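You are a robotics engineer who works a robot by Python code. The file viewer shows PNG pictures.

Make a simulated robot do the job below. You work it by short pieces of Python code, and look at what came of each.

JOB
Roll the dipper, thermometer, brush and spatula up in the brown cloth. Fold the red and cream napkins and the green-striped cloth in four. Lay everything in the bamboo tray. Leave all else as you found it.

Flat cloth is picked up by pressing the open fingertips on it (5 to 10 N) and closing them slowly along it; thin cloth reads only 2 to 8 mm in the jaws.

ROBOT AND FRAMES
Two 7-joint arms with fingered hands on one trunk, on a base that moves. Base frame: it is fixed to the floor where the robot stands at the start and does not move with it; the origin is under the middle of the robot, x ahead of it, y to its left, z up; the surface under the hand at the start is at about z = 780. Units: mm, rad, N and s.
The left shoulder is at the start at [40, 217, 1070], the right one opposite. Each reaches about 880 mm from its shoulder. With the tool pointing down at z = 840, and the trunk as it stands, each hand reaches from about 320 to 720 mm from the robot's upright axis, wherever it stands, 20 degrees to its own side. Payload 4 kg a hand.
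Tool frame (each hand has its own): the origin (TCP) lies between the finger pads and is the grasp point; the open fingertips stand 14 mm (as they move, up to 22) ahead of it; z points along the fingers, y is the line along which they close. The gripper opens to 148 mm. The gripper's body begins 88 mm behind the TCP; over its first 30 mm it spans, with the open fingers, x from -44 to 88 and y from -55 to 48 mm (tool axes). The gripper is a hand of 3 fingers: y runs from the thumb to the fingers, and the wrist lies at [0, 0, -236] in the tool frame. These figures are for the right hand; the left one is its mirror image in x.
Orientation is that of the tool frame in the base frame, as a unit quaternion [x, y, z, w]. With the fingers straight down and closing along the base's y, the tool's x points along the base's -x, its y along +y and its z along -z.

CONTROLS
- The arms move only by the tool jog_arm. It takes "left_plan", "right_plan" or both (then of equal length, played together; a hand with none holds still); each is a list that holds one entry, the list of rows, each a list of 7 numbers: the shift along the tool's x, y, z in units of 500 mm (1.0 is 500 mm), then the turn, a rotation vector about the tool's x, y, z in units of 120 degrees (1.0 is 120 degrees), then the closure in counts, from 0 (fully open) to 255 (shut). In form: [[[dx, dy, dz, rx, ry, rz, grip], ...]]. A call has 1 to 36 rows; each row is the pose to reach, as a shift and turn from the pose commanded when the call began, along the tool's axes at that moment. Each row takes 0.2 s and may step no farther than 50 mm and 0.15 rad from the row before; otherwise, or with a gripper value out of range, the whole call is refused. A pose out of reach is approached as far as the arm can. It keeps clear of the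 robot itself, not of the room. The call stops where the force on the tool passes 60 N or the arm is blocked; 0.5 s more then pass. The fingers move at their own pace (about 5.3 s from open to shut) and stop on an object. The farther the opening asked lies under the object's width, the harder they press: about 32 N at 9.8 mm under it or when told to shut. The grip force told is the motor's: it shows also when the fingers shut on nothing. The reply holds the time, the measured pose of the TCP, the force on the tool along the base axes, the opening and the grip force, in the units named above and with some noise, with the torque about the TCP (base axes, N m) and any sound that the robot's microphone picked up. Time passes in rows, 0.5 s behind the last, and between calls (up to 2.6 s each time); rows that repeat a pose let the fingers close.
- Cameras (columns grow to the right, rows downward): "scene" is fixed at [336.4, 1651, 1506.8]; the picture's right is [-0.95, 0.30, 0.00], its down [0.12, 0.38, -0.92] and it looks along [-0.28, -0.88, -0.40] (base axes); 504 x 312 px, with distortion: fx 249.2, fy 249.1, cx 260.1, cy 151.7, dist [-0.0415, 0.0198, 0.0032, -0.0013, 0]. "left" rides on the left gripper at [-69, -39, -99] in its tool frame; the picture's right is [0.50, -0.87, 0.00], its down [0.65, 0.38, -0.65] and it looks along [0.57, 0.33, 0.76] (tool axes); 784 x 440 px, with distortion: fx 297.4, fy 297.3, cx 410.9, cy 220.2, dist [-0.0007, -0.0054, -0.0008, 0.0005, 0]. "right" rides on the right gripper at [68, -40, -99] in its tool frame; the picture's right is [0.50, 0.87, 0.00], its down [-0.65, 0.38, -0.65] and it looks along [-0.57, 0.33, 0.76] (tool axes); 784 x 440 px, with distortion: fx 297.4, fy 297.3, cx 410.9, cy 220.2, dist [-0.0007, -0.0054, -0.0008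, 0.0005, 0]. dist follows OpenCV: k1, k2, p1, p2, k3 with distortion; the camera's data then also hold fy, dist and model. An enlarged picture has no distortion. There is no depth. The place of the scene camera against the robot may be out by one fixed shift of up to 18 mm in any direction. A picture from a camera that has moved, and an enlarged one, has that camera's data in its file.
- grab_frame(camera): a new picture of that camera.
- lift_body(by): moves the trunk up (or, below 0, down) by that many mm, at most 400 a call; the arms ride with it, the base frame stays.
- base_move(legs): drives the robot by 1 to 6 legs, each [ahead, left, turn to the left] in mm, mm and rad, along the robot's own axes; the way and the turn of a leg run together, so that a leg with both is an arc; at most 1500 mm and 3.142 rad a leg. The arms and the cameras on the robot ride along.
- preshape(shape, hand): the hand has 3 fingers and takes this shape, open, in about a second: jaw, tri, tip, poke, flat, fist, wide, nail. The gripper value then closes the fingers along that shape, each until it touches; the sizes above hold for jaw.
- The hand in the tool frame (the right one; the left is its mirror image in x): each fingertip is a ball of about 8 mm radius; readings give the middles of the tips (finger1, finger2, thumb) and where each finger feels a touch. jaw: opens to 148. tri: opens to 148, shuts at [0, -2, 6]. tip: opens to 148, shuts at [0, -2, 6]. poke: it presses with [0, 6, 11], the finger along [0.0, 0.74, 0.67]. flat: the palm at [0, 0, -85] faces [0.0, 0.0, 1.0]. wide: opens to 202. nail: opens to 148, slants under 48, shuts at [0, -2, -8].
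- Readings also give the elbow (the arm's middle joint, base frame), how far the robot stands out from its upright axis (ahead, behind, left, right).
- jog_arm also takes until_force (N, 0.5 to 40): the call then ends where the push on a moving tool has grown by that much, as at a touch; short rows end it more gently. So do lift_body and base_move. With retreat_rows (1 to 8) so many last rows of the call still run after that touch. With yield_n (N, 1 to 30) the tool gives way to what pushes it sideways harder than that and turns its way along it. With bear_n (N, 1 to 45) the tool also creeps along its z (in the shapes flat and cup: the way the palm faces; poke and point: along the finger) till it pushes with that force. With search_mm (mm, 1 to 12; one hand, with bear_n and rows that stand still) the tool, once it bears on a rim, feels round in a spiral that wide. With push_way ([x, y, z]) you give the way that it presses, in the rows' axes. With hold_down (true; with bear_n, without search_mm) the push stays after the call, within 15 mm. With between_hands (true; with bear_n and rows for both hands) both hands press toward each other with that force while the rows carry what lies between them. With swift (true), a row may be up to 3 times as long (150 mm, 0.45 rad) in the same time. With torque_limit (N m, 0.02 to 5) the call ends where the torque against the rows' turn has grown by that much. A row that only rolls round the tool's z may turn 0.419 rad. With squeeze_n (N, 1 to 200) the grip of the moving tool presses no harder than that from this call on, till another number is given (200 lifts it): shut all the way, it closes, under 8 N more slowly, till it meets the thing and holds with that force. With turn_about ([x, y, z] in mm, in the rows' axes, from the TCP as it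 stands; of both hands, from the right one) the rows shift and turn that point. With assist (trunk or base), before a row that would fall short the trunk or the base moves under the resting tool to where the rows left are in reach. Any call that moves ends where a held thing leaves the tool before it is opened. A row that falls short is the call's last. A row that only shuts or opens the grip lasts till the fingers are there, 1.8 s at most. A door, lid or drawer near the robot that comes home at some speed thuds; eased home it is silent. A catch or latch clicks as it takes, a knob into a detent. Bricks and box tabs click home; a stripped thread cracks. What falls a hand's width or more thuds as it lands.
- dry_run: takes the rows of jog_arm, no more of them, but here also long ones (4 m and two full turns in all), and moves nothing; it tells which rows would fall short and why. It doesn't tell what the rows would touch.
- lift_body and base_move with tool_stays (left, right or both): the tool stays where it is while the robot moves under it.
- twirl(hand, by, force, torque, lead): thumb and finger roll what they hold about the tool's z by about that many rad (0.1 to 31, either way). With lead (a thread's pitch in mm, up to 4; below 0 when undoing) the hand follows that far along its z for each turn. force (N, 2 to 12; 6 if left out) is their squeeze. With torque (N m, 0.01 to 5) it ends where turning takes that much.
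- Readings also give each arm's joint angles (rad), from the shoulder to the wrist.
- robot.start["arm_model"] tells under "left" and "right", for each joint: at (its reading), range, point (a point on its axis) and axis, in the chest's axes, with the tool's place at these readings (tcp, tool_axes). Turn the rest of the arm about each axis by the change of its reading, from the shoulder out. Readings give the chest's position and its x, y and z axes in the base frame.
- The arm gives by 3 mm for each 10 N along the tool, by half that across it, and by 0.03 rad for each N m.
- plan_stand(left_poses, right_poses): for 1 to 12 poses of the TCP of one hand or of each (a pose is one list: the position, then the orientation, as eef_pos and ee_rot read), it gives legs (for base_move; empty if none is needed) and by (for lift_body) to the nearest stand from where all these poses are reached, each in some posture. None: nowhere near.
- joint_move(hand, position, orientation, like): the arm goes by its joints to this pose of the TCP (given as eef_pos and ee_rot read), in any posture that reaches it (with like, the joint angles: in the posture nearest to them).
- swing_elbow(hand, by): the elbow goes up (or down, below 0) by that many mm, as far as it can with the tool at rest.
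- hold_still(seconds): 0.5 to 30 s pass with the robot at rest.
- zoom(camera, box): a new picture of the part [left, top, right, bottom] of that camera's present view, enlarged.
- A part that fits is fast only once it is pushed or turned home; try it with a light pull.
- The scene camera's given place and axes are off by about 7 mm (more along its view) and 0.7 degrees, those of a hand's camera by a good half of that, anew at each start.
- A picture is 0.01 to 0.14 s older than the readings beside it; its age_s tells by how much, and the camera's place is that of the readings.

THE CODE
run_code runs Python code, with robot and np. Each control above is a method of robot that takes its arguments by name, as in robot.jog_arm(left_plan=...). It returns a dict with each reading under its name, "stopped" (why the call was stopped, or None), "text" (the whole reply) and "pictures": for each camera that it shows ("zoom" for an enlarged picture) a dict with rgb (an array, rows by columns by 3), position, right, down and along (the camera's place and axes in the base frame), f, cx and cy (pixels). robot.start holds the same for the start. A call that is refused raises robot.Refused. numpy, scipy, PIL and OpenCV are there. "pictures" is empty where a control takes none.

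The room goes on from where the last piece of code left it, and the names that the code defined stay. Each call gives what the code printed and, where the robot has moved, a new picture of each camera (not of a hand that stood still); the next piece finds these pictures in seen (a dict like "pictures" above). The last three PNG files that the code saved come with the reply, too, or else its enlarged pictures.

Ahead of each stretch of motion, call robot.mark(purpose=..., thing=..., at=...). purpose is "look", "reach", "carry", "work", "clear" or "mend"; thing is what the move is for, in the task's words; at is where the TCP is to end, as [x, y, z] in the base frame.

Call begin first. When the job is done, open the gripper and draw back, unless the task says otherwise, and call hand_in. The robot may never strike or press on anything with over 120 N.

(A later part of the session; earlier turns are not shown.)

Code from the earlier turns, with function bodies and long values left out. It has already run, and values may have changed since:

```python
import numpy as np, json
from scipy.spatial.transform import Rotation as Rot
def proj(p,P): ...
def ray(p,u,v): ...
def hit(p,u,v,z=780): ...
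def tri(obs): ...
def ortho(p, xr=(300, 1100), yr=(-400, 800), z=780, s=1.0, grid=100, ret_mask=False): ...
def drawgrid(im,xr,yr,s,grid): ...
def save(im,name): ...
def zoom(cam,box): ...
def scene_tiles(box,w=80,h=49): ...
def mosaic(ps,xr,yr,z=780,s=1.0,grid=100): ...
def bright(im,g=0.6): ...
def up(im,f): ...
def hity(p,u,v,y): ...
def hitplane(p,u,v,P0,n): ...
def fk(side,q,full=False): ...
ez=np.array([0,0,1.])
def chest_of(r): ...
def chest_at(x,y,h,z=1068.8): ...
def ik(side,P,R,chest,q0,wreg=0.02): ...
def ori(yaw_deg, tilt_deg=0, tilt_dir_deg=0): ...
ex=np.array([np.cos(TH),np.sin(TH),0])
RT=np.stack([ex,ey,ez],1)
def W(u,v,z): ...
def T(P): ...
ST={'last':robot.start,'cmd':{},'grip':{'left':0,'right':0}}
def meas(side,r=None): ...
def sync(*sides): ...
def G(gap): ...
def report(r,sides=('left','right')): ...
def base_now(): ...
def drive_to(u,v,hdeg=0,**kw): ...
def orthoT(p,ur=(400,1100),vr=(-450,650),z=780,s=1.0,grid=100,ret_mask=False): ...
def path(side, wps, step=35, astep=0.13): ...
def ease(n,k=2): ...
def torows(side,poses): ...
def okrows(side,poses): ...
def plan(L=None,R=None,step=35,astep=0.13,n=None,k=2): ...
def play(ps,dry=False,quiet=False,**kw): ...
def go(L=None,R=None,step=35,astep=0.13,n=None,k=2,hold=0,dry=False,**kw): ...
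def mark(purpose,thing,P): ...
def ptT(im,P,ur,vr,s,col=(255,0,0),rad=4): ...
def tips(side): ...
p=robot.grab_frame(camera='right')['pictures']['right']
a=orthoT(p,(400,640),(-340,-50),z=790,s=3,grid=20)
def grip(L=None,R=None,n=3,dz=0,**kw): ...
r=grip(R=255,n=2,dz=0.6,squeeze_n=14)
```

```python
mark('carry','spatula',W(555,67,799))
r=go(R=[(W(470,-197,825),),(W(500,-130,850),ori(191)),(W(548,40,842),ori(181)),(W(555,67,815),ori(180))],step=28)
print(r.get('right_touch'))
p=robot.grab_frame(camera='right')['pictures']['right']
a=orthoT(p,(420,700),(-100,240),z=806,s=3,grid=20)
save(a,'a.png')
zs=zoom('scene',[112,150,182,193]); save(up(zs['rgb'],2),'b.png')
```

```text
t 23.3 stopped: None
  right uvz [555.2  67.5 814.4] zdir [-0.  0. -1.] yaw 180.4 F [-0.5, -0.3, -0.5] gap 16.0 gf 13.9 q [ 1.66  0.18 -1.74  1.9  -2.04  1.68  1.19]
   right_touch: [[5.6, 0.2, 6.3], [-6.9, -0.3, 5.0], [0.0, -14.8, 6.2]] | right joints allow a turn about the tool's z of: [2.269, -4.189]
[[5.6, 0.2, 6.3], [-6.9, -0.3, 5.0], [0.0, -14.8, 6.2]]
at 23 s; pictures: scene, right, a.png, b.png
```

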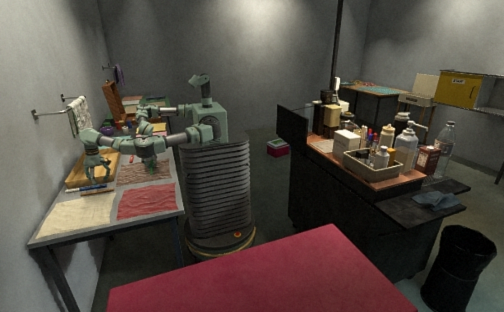

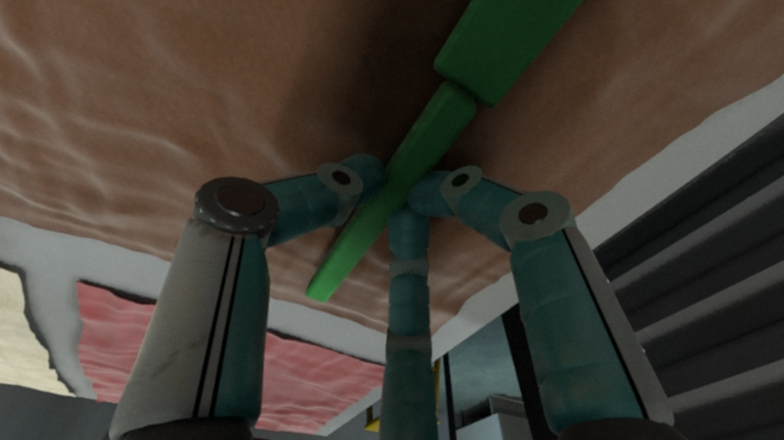

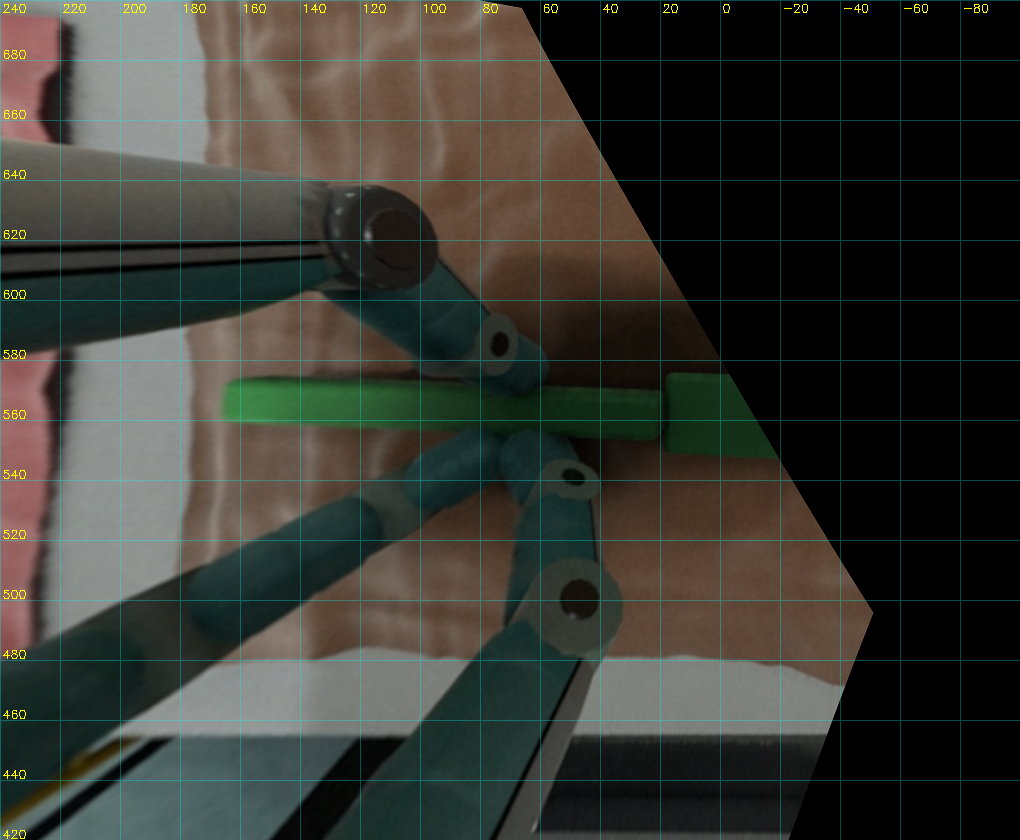

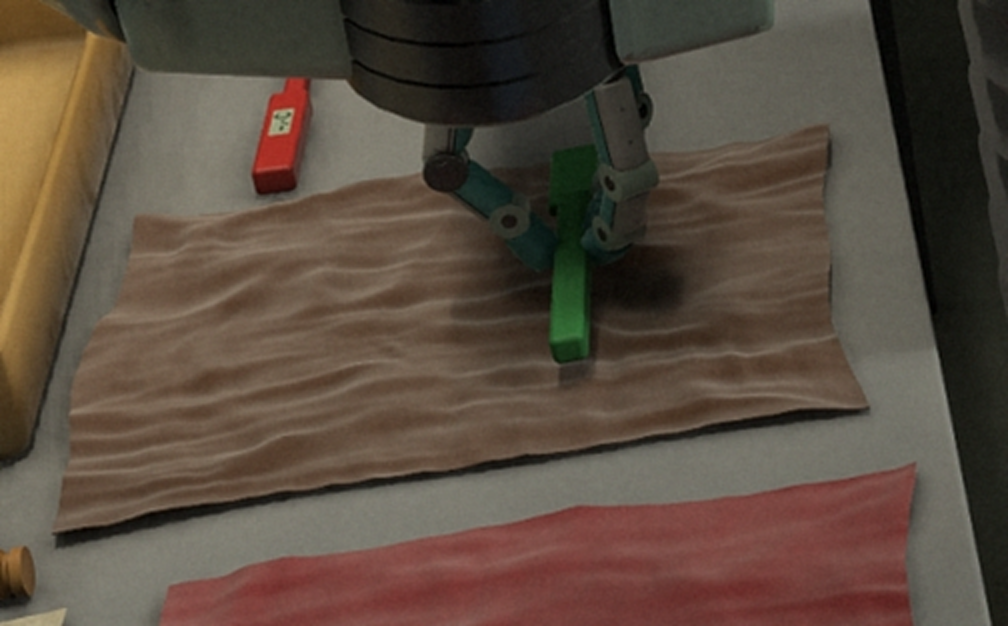

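```python
r=go(R=[(W(553,67,794),ori(181))],step=3,k=0,until_force=3)
print(r.get('right_touch'))
```

```text
t 25.8 stopped: stopped in row 8 (right hand): the force on the tool changed by as much as was asked; the commanded pose now lies on the row's line, as far along as the tool got
  right uvz [553.   67.1 795.5] zdir [-0.  0. -1.] yaw 180.9 F [-0.1, 0.3, 0.5] gap 16.2 gf 13.9 q [ 1.63  0.18 -1.76  1.91 -2.08  1.66  1.2 ]
   right_touch: [[3.6, 3.7, 4.2], [-4.7, 2.0, 3.8], [0.4, -13.9, 5.0]] | right joints allow a turn about the tool's z of: [2.269, -4.189] | stopped in row 8 (right hand): the force on the tool changed by as much as was asked; the commanded pose now lies on the row's line, as far along as the tool got
[[3.6, 3.7, 4.2], [-4.7, 2.0, 3.8], [0.4, -13.9, 5.0]]
at 26 s; pictures: scene, right
```

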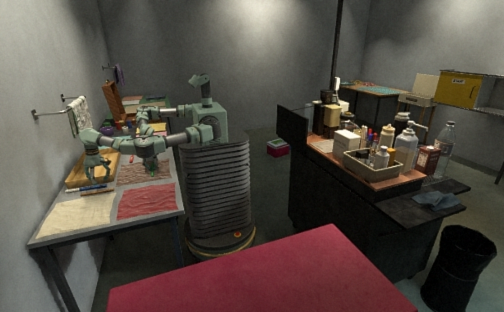

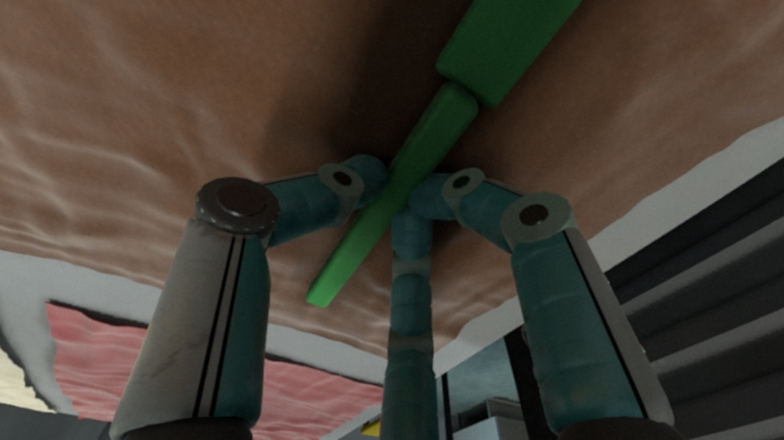

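```python
mark('clear','spatula',W(553,67,830))
r=grip(R=G(32),n=2,dz=2.5,quiet=True)
mark('reach','thermometer',W(690,-174,815))
r=go(R=[(W(556,62,830),None,G(38)),(W(625,-60,855),ori(180),G(50)),(W(688,-168,838),None,G(56)),(W(690,-174,815),)],step=32)
p=robot.grab_frame(camera='right')['pictures']['right']
a=orthoT(p,(500,780),(-260,180),z=791,s=2.5,grid=20)
for t in tips('right'): ptT(a,t,(500,780),(-260,180),2.5,rad=20)
save(a,'a.png')
```

```text
t 29.9 stopped: None
  right uvz [ 690.2 -175.6  815.1] zdir [ 0. -0. -1.] yaw 179.8 F [-0.3, 0.6, -0.1] gap 55.2 gf 0.0 q [ 1.73  0.66 -1.87  1.62 -1.95  1.63  0.44]
   right joints allow a turn about the tool's z of: [3.142, -3.491]
at 30 s; pictures: scene, right, a.png
```

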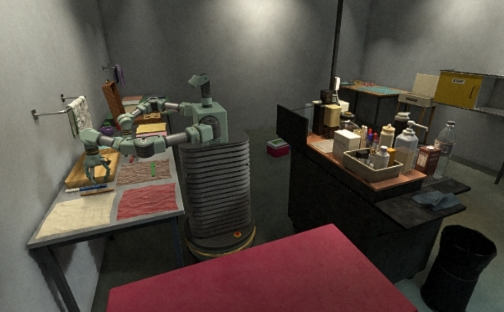

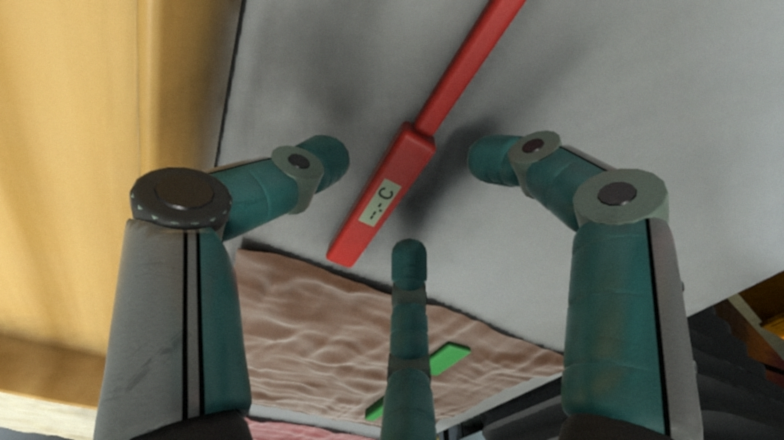

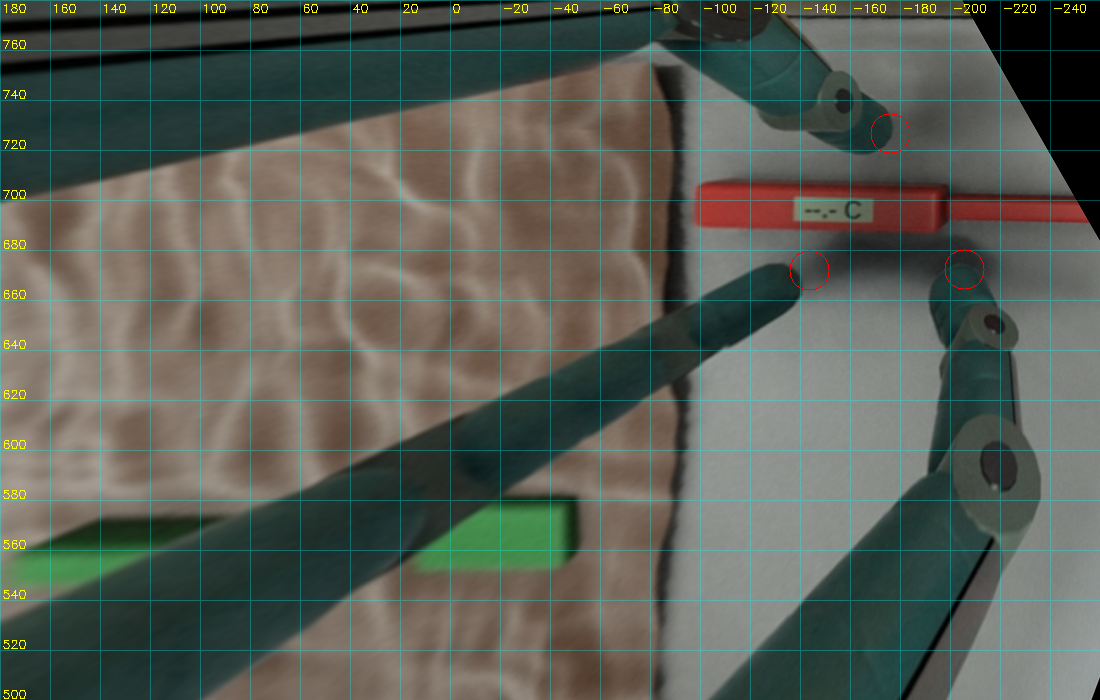

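```python
mark('reach','thermometer',W(691,-170,796))
r=go(R=[(W(691,-170,796),ori(179),G(52))],step=8,k=1,quiet=True)
r=grip(R=255,n=2,squeeze_n=14)
print(r.get('right_touch'),r['right_fingertips'])
```

```text
t 34.4 stopped: None
  right uvz [ 690.7 -170.   795.9] zdir [-0.  0. -1.] yaw 178.9 F [-0.3, -0.4, 0.4] gap 21.3 gf 14.1 q [ 1.69  0.65 -1.87  1.61 -1.96  1.6   0.48]
   left_mean force: [0.06, -0.24, 0.24] | right_mean force: [-0.47, -0.35, 0.09] | right_touch: [[4.1, 2.8, 4.9], [-5.4, 3.2, 3.3], [0.5, -15.5, 5.5]] | right joints allow a turn about the tool's z of: [2.967, -3.491]
[[4.1, 2.8, 4.9], [-5.4, 3.2, 3.3], [0.5, -15.5, 5.5]] [[5.0, 7.1, 2.2], [-7.4, 6.9, 2.4], [0.4, -20.5, 6.3]]
at 34 s; pictures: scene, right
```

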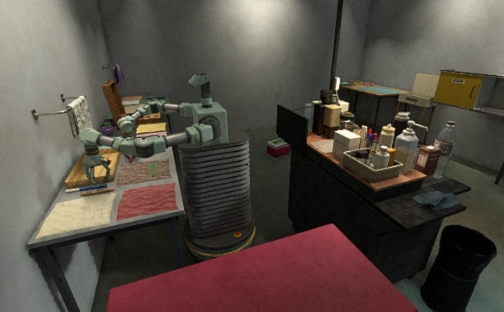

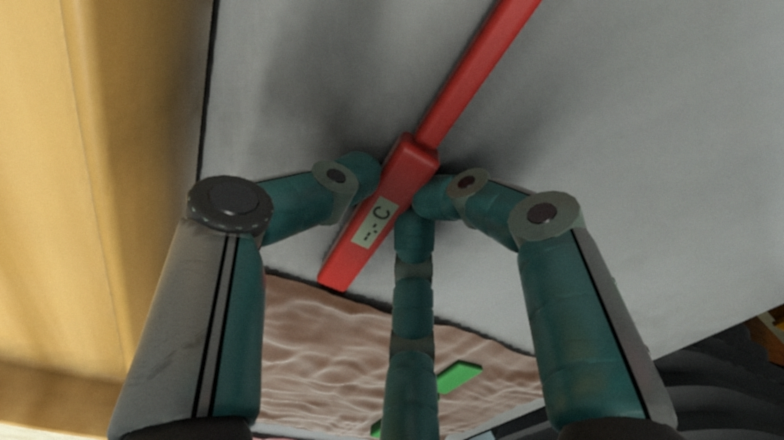

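```python
mark('carry','thermometer',W(573,91,806))
r=go(R=[(W(688,-165,828),),(W(630,-40,850),ori(179.5)),(W(577,80,835),ori(180)),(W(573.5,91,808),)],step=30)
p=robot.grab_frame(camera='right')['pictures']['right']
a=orthoT(p,(480,680),(-60,240),z=791,s=3.5,grid=20)
b=orthoT(p,(480,680),(-60,240),z=803,s=3.5,grid=20)
save(np.vstack([a,b])[::1],'a.png')
zs=zoom('scene',[122,155,172,186]); save(up(zs['rgb'],2),'b.png')
```

```text
t 38.5 stopped: None
  right uvz [573.6  91.  808.1] zdir [ 0.  0. -1.] yaw 179.8 F [-0.8, 0.4, -0.4] gap 22.4 gf 14.2 q [ 1.65  0.12 -1.74  1.78 -2.05  1.68  1.14]
   right_touch: [[4.8, 0.3, 4.6], [-7.1, 0.7, 5.2], [-0.1, -17.6, 4.9]] | right joints allow a turn about the tool's z of: [2.443, -4.189]
at 39 s; pictures: scene, right, a.png, b.png
```

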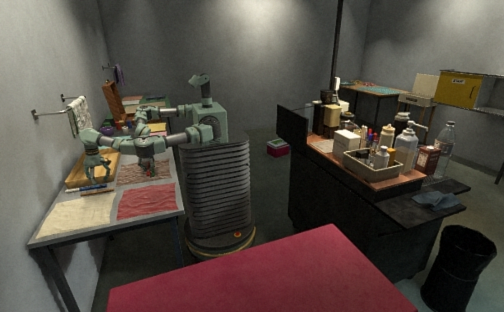

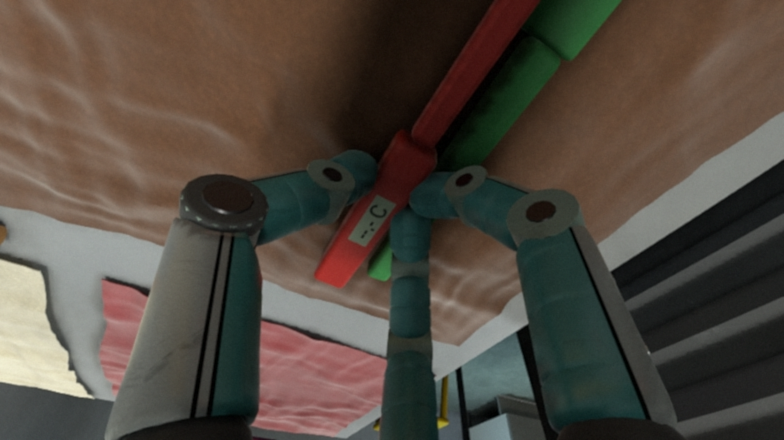

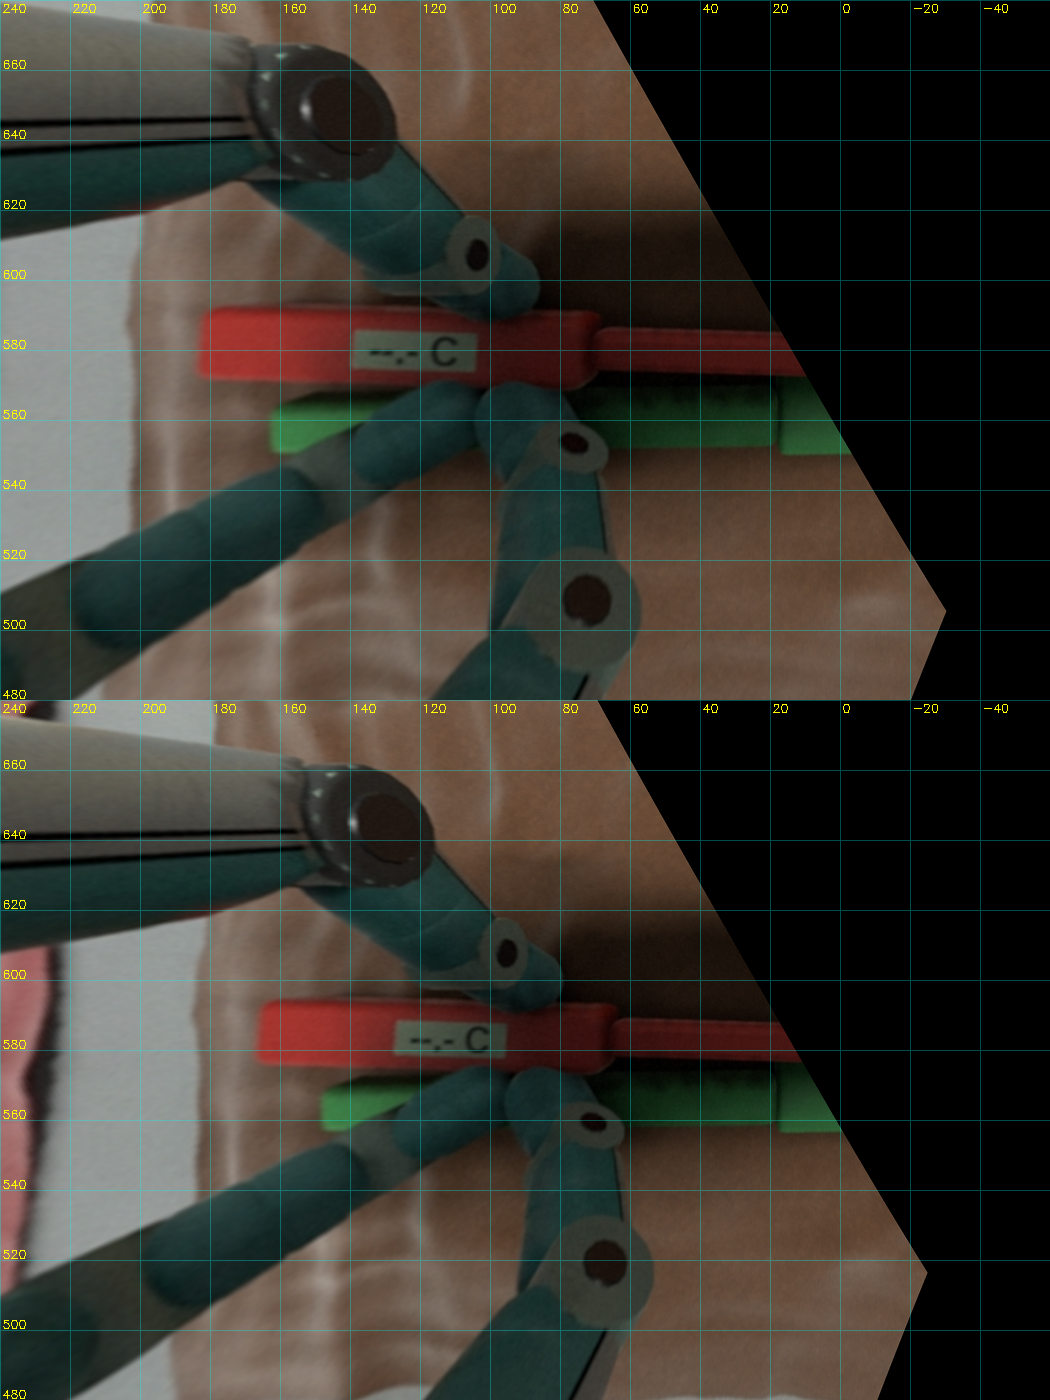

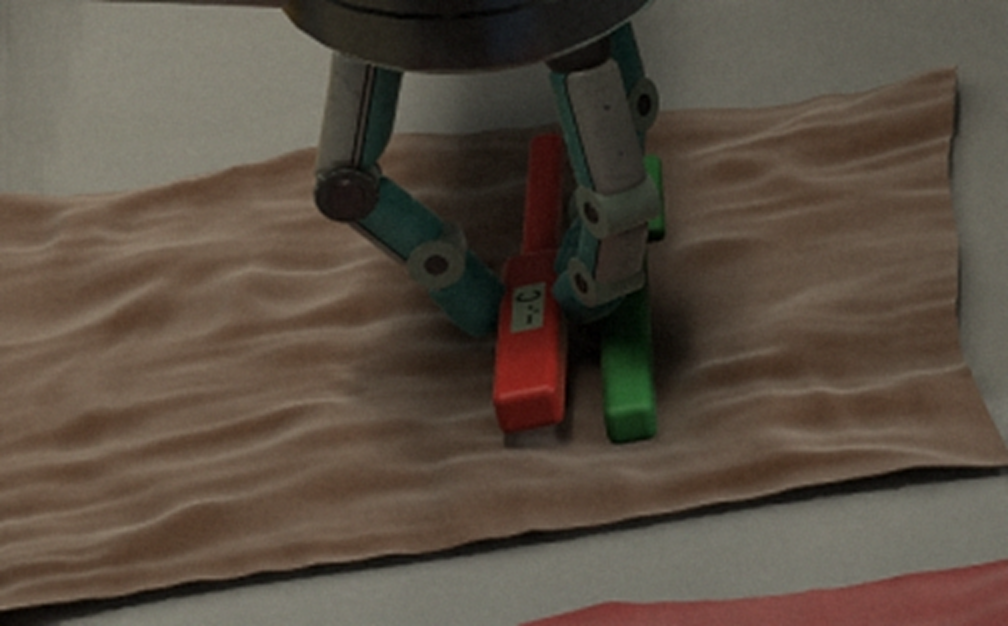

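```python
r=go(R=[(W(570.5,90,806.3),ori(181.5))],step=4,k=0,quiet=True)
mark('clear','thermometer',W(565,-125,880))
r=grip(R=G(36),n=2,quiet=True)
mark('reach','dipper',W(822,234,812))
r=go(R=[(W(570,84,840),None,G(40)),(W(565,-125,885),ori(180),G(50))],L=[(W(822,235,835),ori(267,4),G(46)),(W(822,234,812),None,G(42))],step=32)
p=robot.grab_frame(camera='left')['pictures']['left']
a=orthoT(p,(740,1040),(100,340),z=792,s=3,grid=20)
for t in tips('left'): ptT(a,t,(740,1040),(100,340),3,rad=24)
p2=robot.grab_frame(camera='right')['pictures']['right']
b=orthoT(p2,(420,720),(-100,240),z=791,s=3,grid=20)
save(np.hstack([a,b]),'a.png')
zs=zoom('scene',[122,155,172,186]); save(up(zs['rgb'],2),'b.png')
```

```text
t 44.0 stopped: None
  left uvz [821.6 233.7 813.1] zdir [ 0.08 -0.01 -1.  ] yaw 267.0 F [0.4, 0.0, 0.6] gap 42.0 gf 0.2 q [ 1.43  0.34 -1.28  0.92 -2.51  1.97  1.42]
  right uvz [ 565.1 -126.2  884.7] zdir [ 0.  0. -1.] yaw 179.9 F [-0.6, 0.5, 0.1] gap 48.2 gf 0.0 q [ 1.85  0.72 -1.75  2.13 -1.94  1.77  0.82]
   left joints allow a turn about the tool's z of: [4.538, -1.745] | right joints allow a turn about the tool's z of: [2.793, -3.84]
at 44 s; pictures: scene, right, left, a.png, b.png
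```

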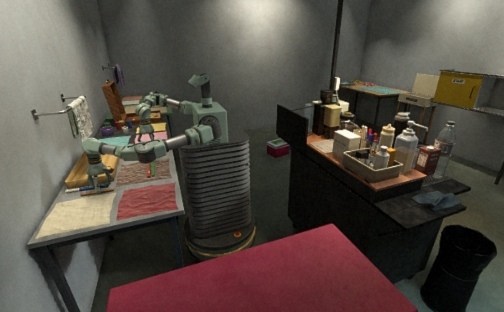

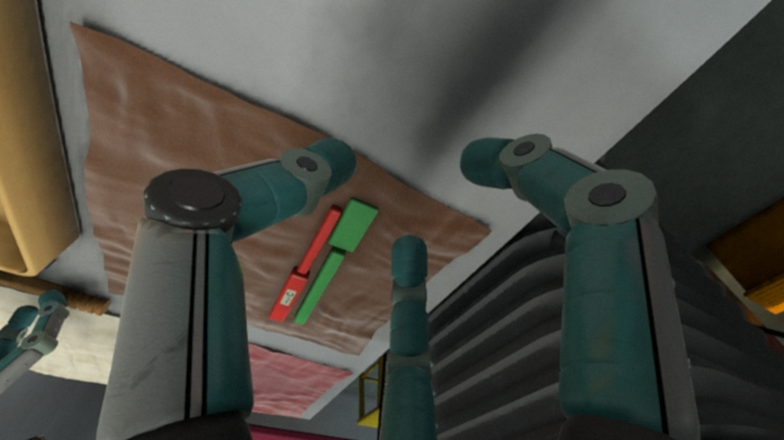

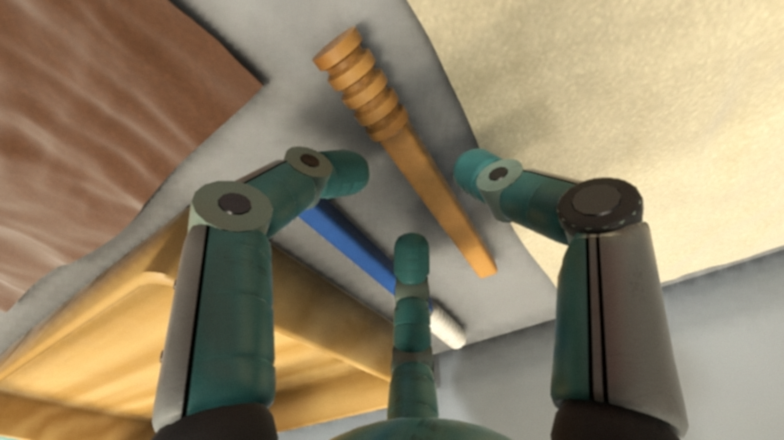

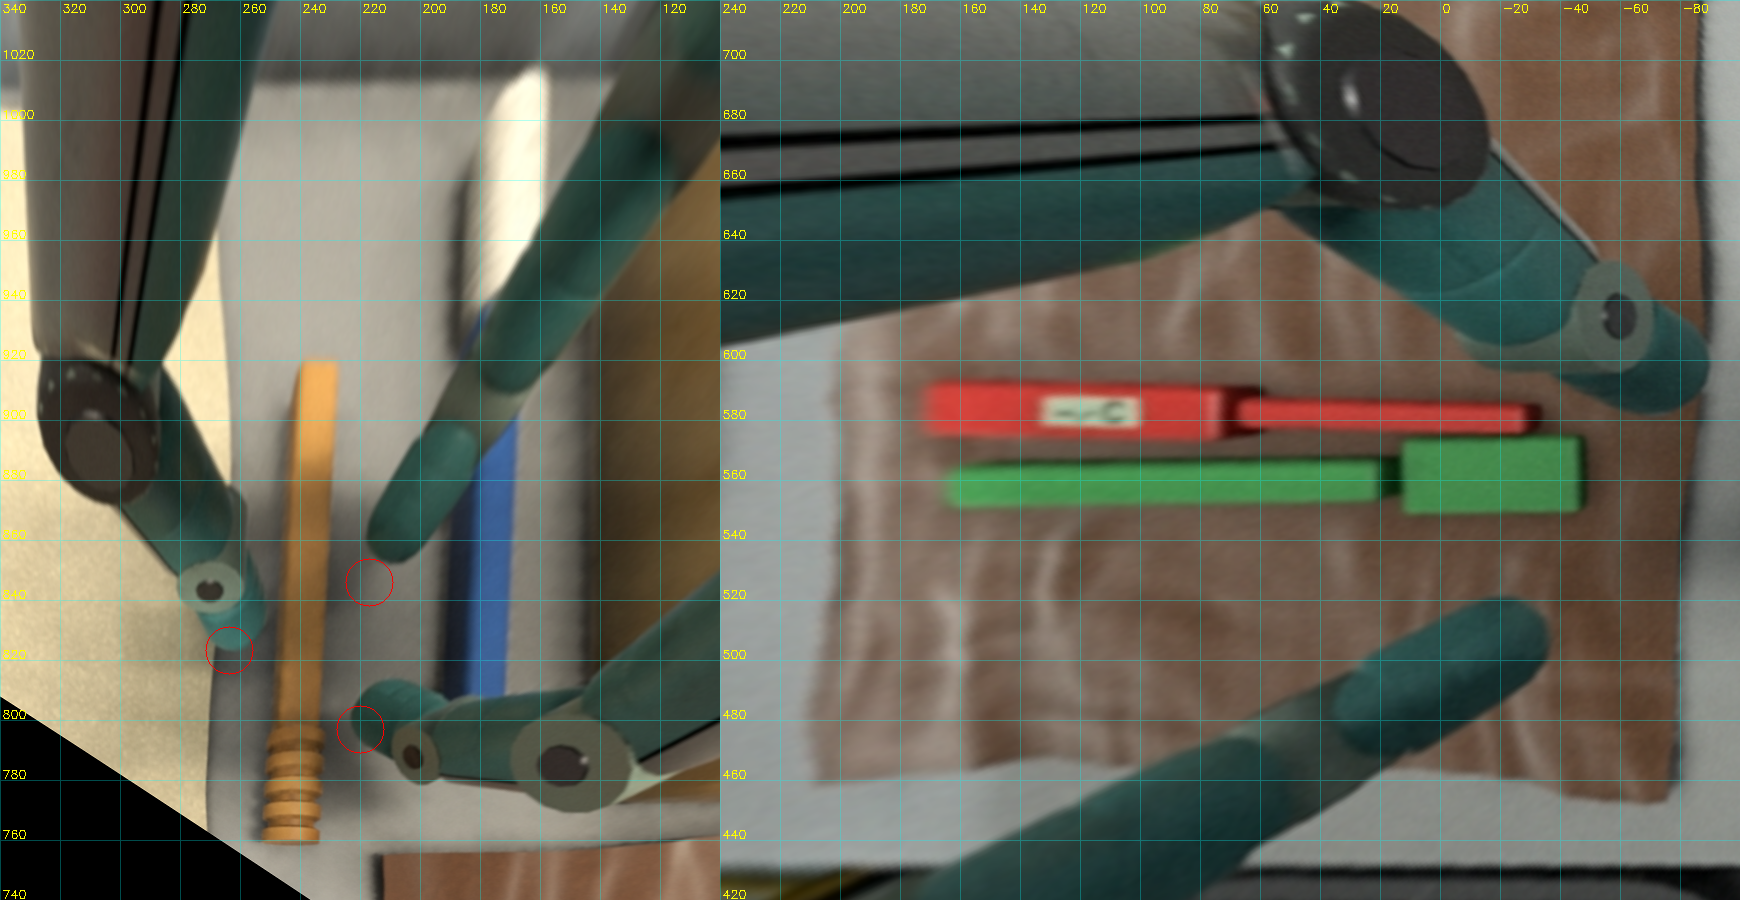

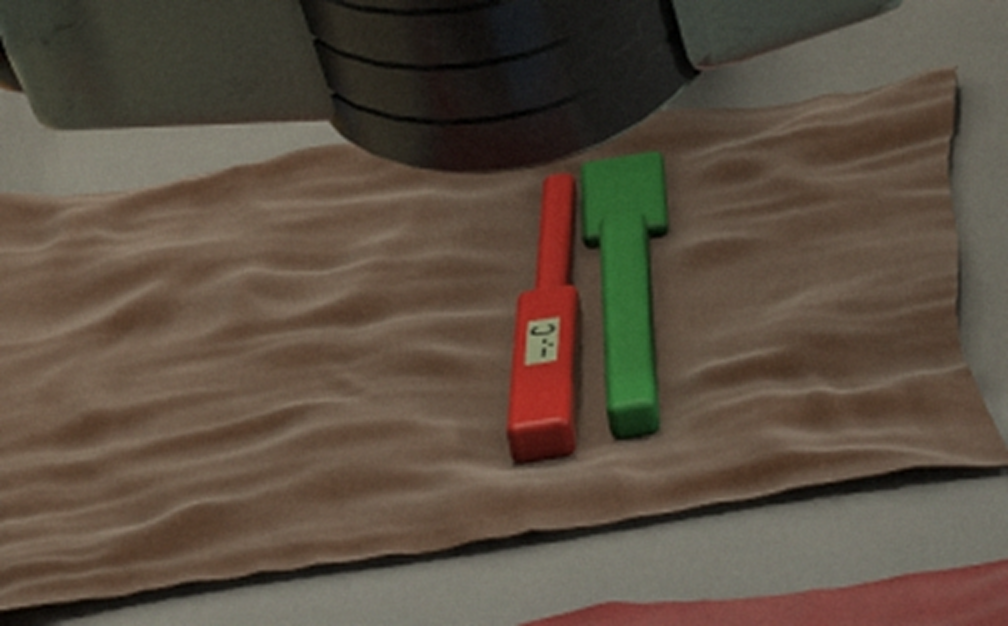

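```python
r=go(L=[(W(827,234,796.5),ori(266.5,3),G(38))],step=7,k=1,quiet=True)
r=grip(L=255,n=2,squeeze_n=14)
print(r.get('left_touch'),r['left_fingertips'])
mark('carry','dipper',W(576,100,810))
r=go(L=[(W(822,234,828),),(W(710,190,865),ori(225)),(W(590,108,850),ori(183)),(W(576,100,822),ori(180))],step=30)
print(r.get('left_touch'))
p=robot.grab_frame(camera='left')['pictures']['left']
a=orthoT(p,(500,660),(-60,240),z=791,s=3.5,grid=20)
b=orthoT(p,(500,660),(-60,240),z=818,s=3.5,grid=20)
save(np.vstack([a,b]),'a.png')
zs=zoom('scene',[122,155,172,186]); save(up(zs['rgb'],2),'b.png')
```

```text
t 47.3 stopped: None
  left uvz [827.  234.  797.6] zdir [ 0.06 -0.   -1.  ] yaw 266.4 F [0.2, -0.3, 0.3] gap 16.0 gf 13.8 q [ 1.42  0.3  -1.28  0.83 -2.5   1.94  1.38]
   left_mean force: [0.13, -0.29, 0.49] | left_touch: [[-3.9, 2.1, 5.0], [2.5, 2.9, 4.3], [0.5, -14.0, 5.8]] | right_mean force: [-1.02, 0.08, -0.42] | left joints allow a turn about the tool's z of: [4.538, -1.745]
[[-3.9, 2.1, 5.0], [2.5, 2.9, 4.3], [0.5, -14.0, 5.8]] [[-5.5, 5.9, 4.0], [5.1, 6.6, 3.9], [0.5, -18.8, 6.0]]
t 51.1 stopped: None
  left uvz [575.1  99.6 822.7] zdir [-0. -0. -1.] yaw 179.9 F [0.5, -0.2, 0.2] gap 15.1 gf 13.7 q [ 1.47  0.4  -1.48  1.99 -2.32  2.04  0.9 ]
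   left_touch: [[-2.5, 2.6, 5.1], [3.3, 2.6, 3.6], [-0.6, -14.9, 5.6]] | left joints allow a turn about the tool's z of: [4.189, -2.443]
[[-2.5, 2.6, 5.1], [3.3, 2.6, 3.6], [-0.6, -14.9, 5.6]]
at 51 s; pictures: scene, left, a.png, b.png
```

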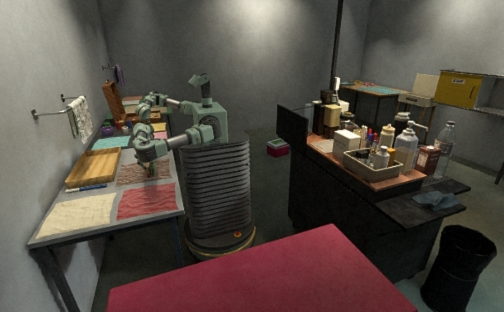

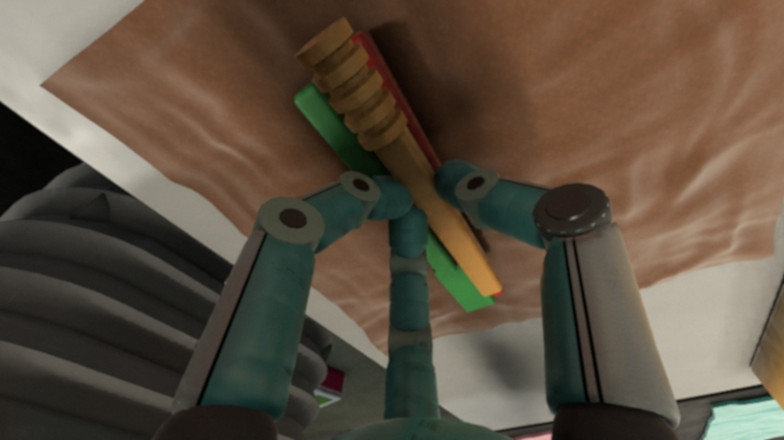

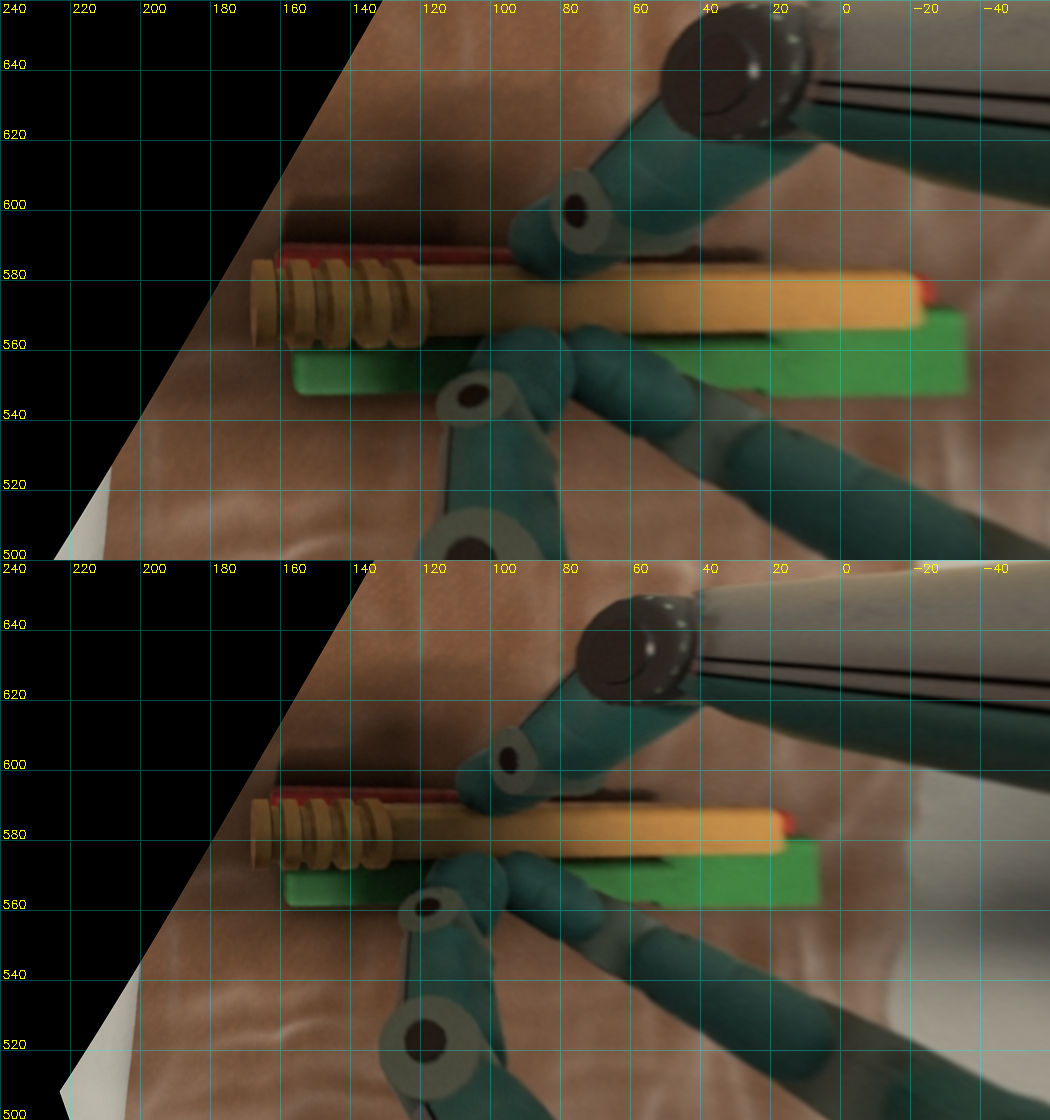

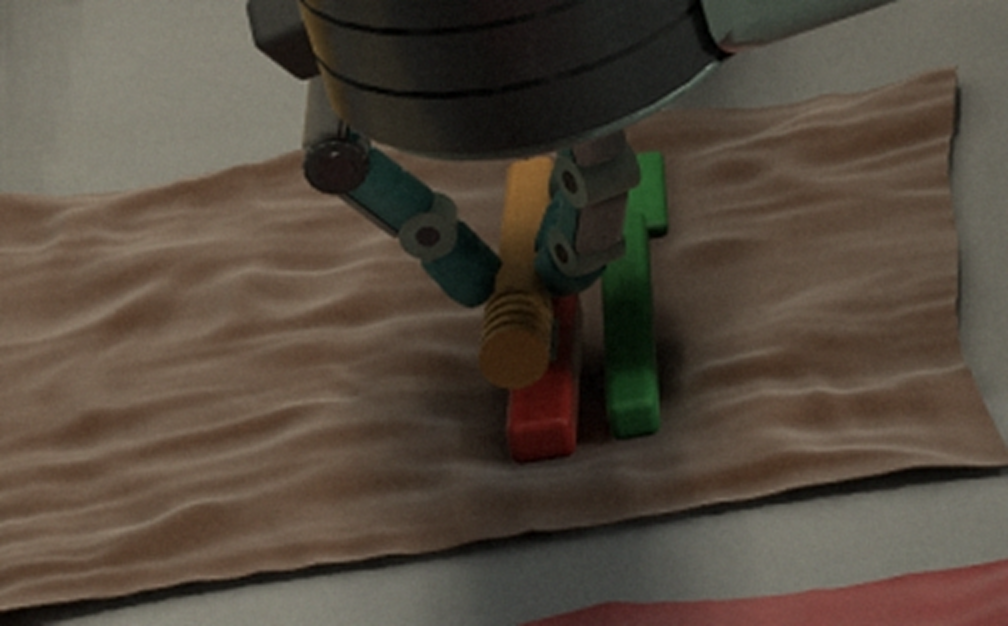

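```python
r=go(L=[(W(573.5,90,815),ori(178.7)),(W(573.5,90,803),)],step=3,k=0,until_force=3)
mark('clear','dipper',W(574,92,845))
r=grip(L=G(34),n=2,dz=1.5,quiet=True)
mark('reach','brush',W(868,171,830))
Rb=Rot.from_rotvec(ex*np.radians(-8)).as_matrix()@ori(267.5,9)
print(RT.T@Rb[:,2])
Lw=[(W(575,93,845),None,G(38)),(W(720,150,885),ori(225,4),G(42)),(W(855,175,872),Rb,G(40)),(W(866,174,835),)]
r=go(L=Lw,step=32)
p=robot.grab_frame(camera='left')['pictures']['left']
a=orthoT(p,(760,1040),(100,300),z=793,s=3,grid=20)
for t in tips('left'): ptT(a,t,(760,1040),(100,300),3,rad=24)
b=orthoT(p,(760,1040),(60,260),z=836,s=3,grid=20)
save(np.hstack([a,b]),'a.png')
zs=zoom('scene',[122,155,172,186]);zs2=zoom('scene',[66,165,116,196]); save(np.vstack([up(zs['rgb'],2),up(zs2['rgb'],2)]),'b.png')
```

```text
off left [-0.8 -0.7  7.8]
t 53.4 stopped: stopped in row 9 (left hand): the force on the tool changed by as much as was asked; the commanded pose now lies on the row's line, as far along as the tool got
  left uvz [572.7  89.3 810.8] zdir [ 0. -0. -1.] yaw 178.7 F [0.3, -0.3, 1.2] gap 16.0 gf 14.5 q [ 1.45  0.38 -1.49  1.98 -2.34  2.02  0.9 ]
   left_touch: [-, -, [-0.1, -14.7, 5.5]] | left joints allow a turn about the tool's z of: [4.189, -2.443] | stopped in row 9 (left hand): the force on the tool changed by as much as was asked; the commanded pose now lies on the row's line, as far along as the tool got
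[ 0.16 -0.14 -0.98]
t 59.2 stopped: None
  left uvz [865.8 174.4 835.6] zdir [ 0.16 -0.14 -0.98] yaw 267.4 F [0.1, 0.5, 0.3] gap 41.2 gf 0.0 q [ 1.48  0.18 -1.23  0.64 -2.38  1.79  1.42]
   left joints allow a turn about the tool's z of: [4.363, -1.745]
at 59 s; pictures: scene, left, a.png, b.png
```

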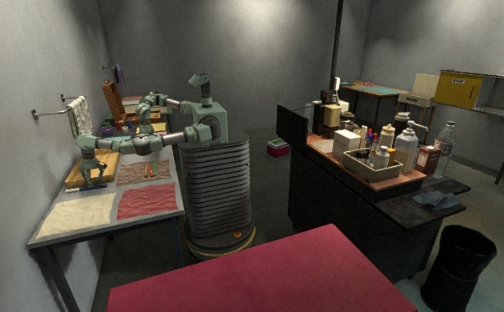

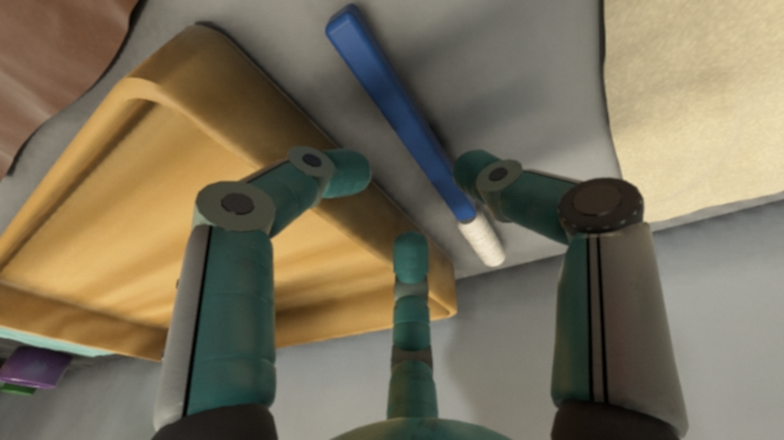

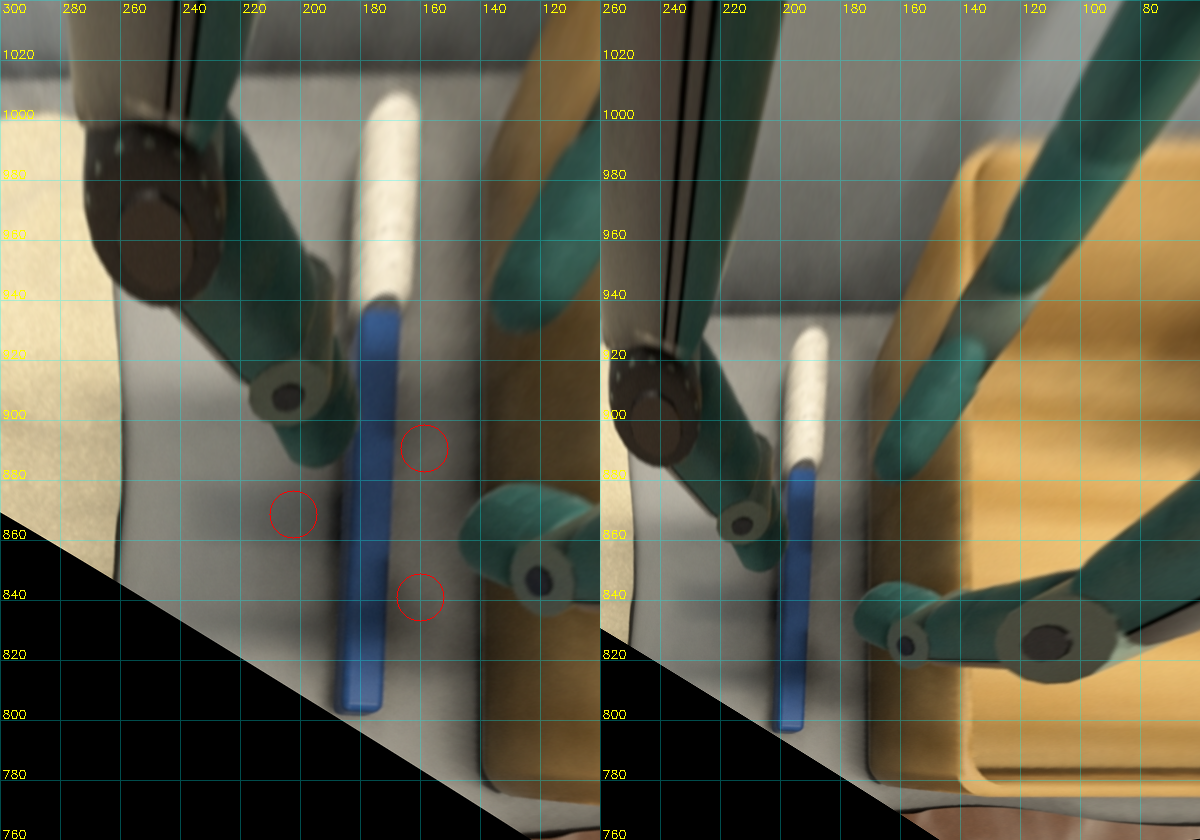

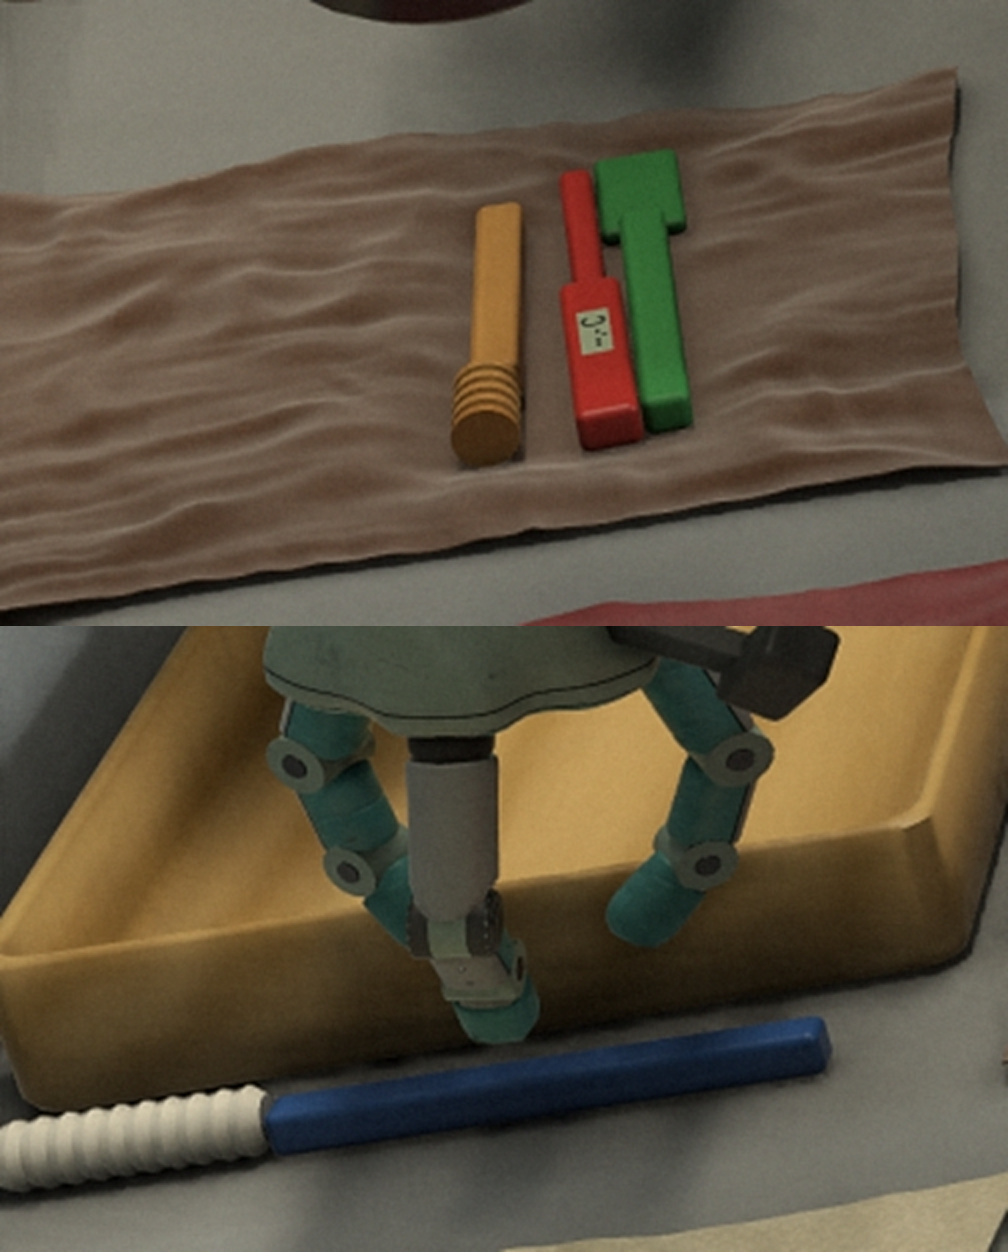

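```python
Rb=Rot.from_rotvec(ex*np.radians(-7)).as_matrix()@ori(267.3,10)
r=go(L=[(W(877,172,815),Rb,G(38)),(W(878,171.5,800),)],step=10,k=1,quiet=True)
r=grip(L=255,n=2,dz=-2.5,squeeze_n=16)
print(r.get('left_touch'),r['left_fingertips'])
p2=robot.grab_frame(camera='right')['pictures']['right']
zr=zoom('right',[230,170,430,350])
b=orthoT(zr,(480,680),(-100,240),z=791,s=3,grid=20)
save(b,'a.png')
```

```text
t 62.4 stopped: None
  left uvz [878.5 171.8 798.9] zdir [ 0.17 -0.12 -0.98] yaw 267.3 F [0.0, 0.5, 0.9] gap 15.7 gf 10.7 q [ 1.45  0.09 -1.22  0.44 -2.37  1.67  1.36]
   left_touch: [[-13.9, 2.1, 7.0], [14.3, 2.3, 7.4], [-0.4, -11.9, 6.6]] | left joints allow a turn about the tool's z of: [4.363, -1.745]
[[-13.9, 2.1, 7.0], [14.3, 2.3, 7.4], [-0.4, -11.9, 6.6]] [[-13.6, 8.7, 7.1], [14.9, 8.8, 6.6], [-0.3, -19.4, 6.5]]
at 62 s; pictures: scene, left, a.png
```

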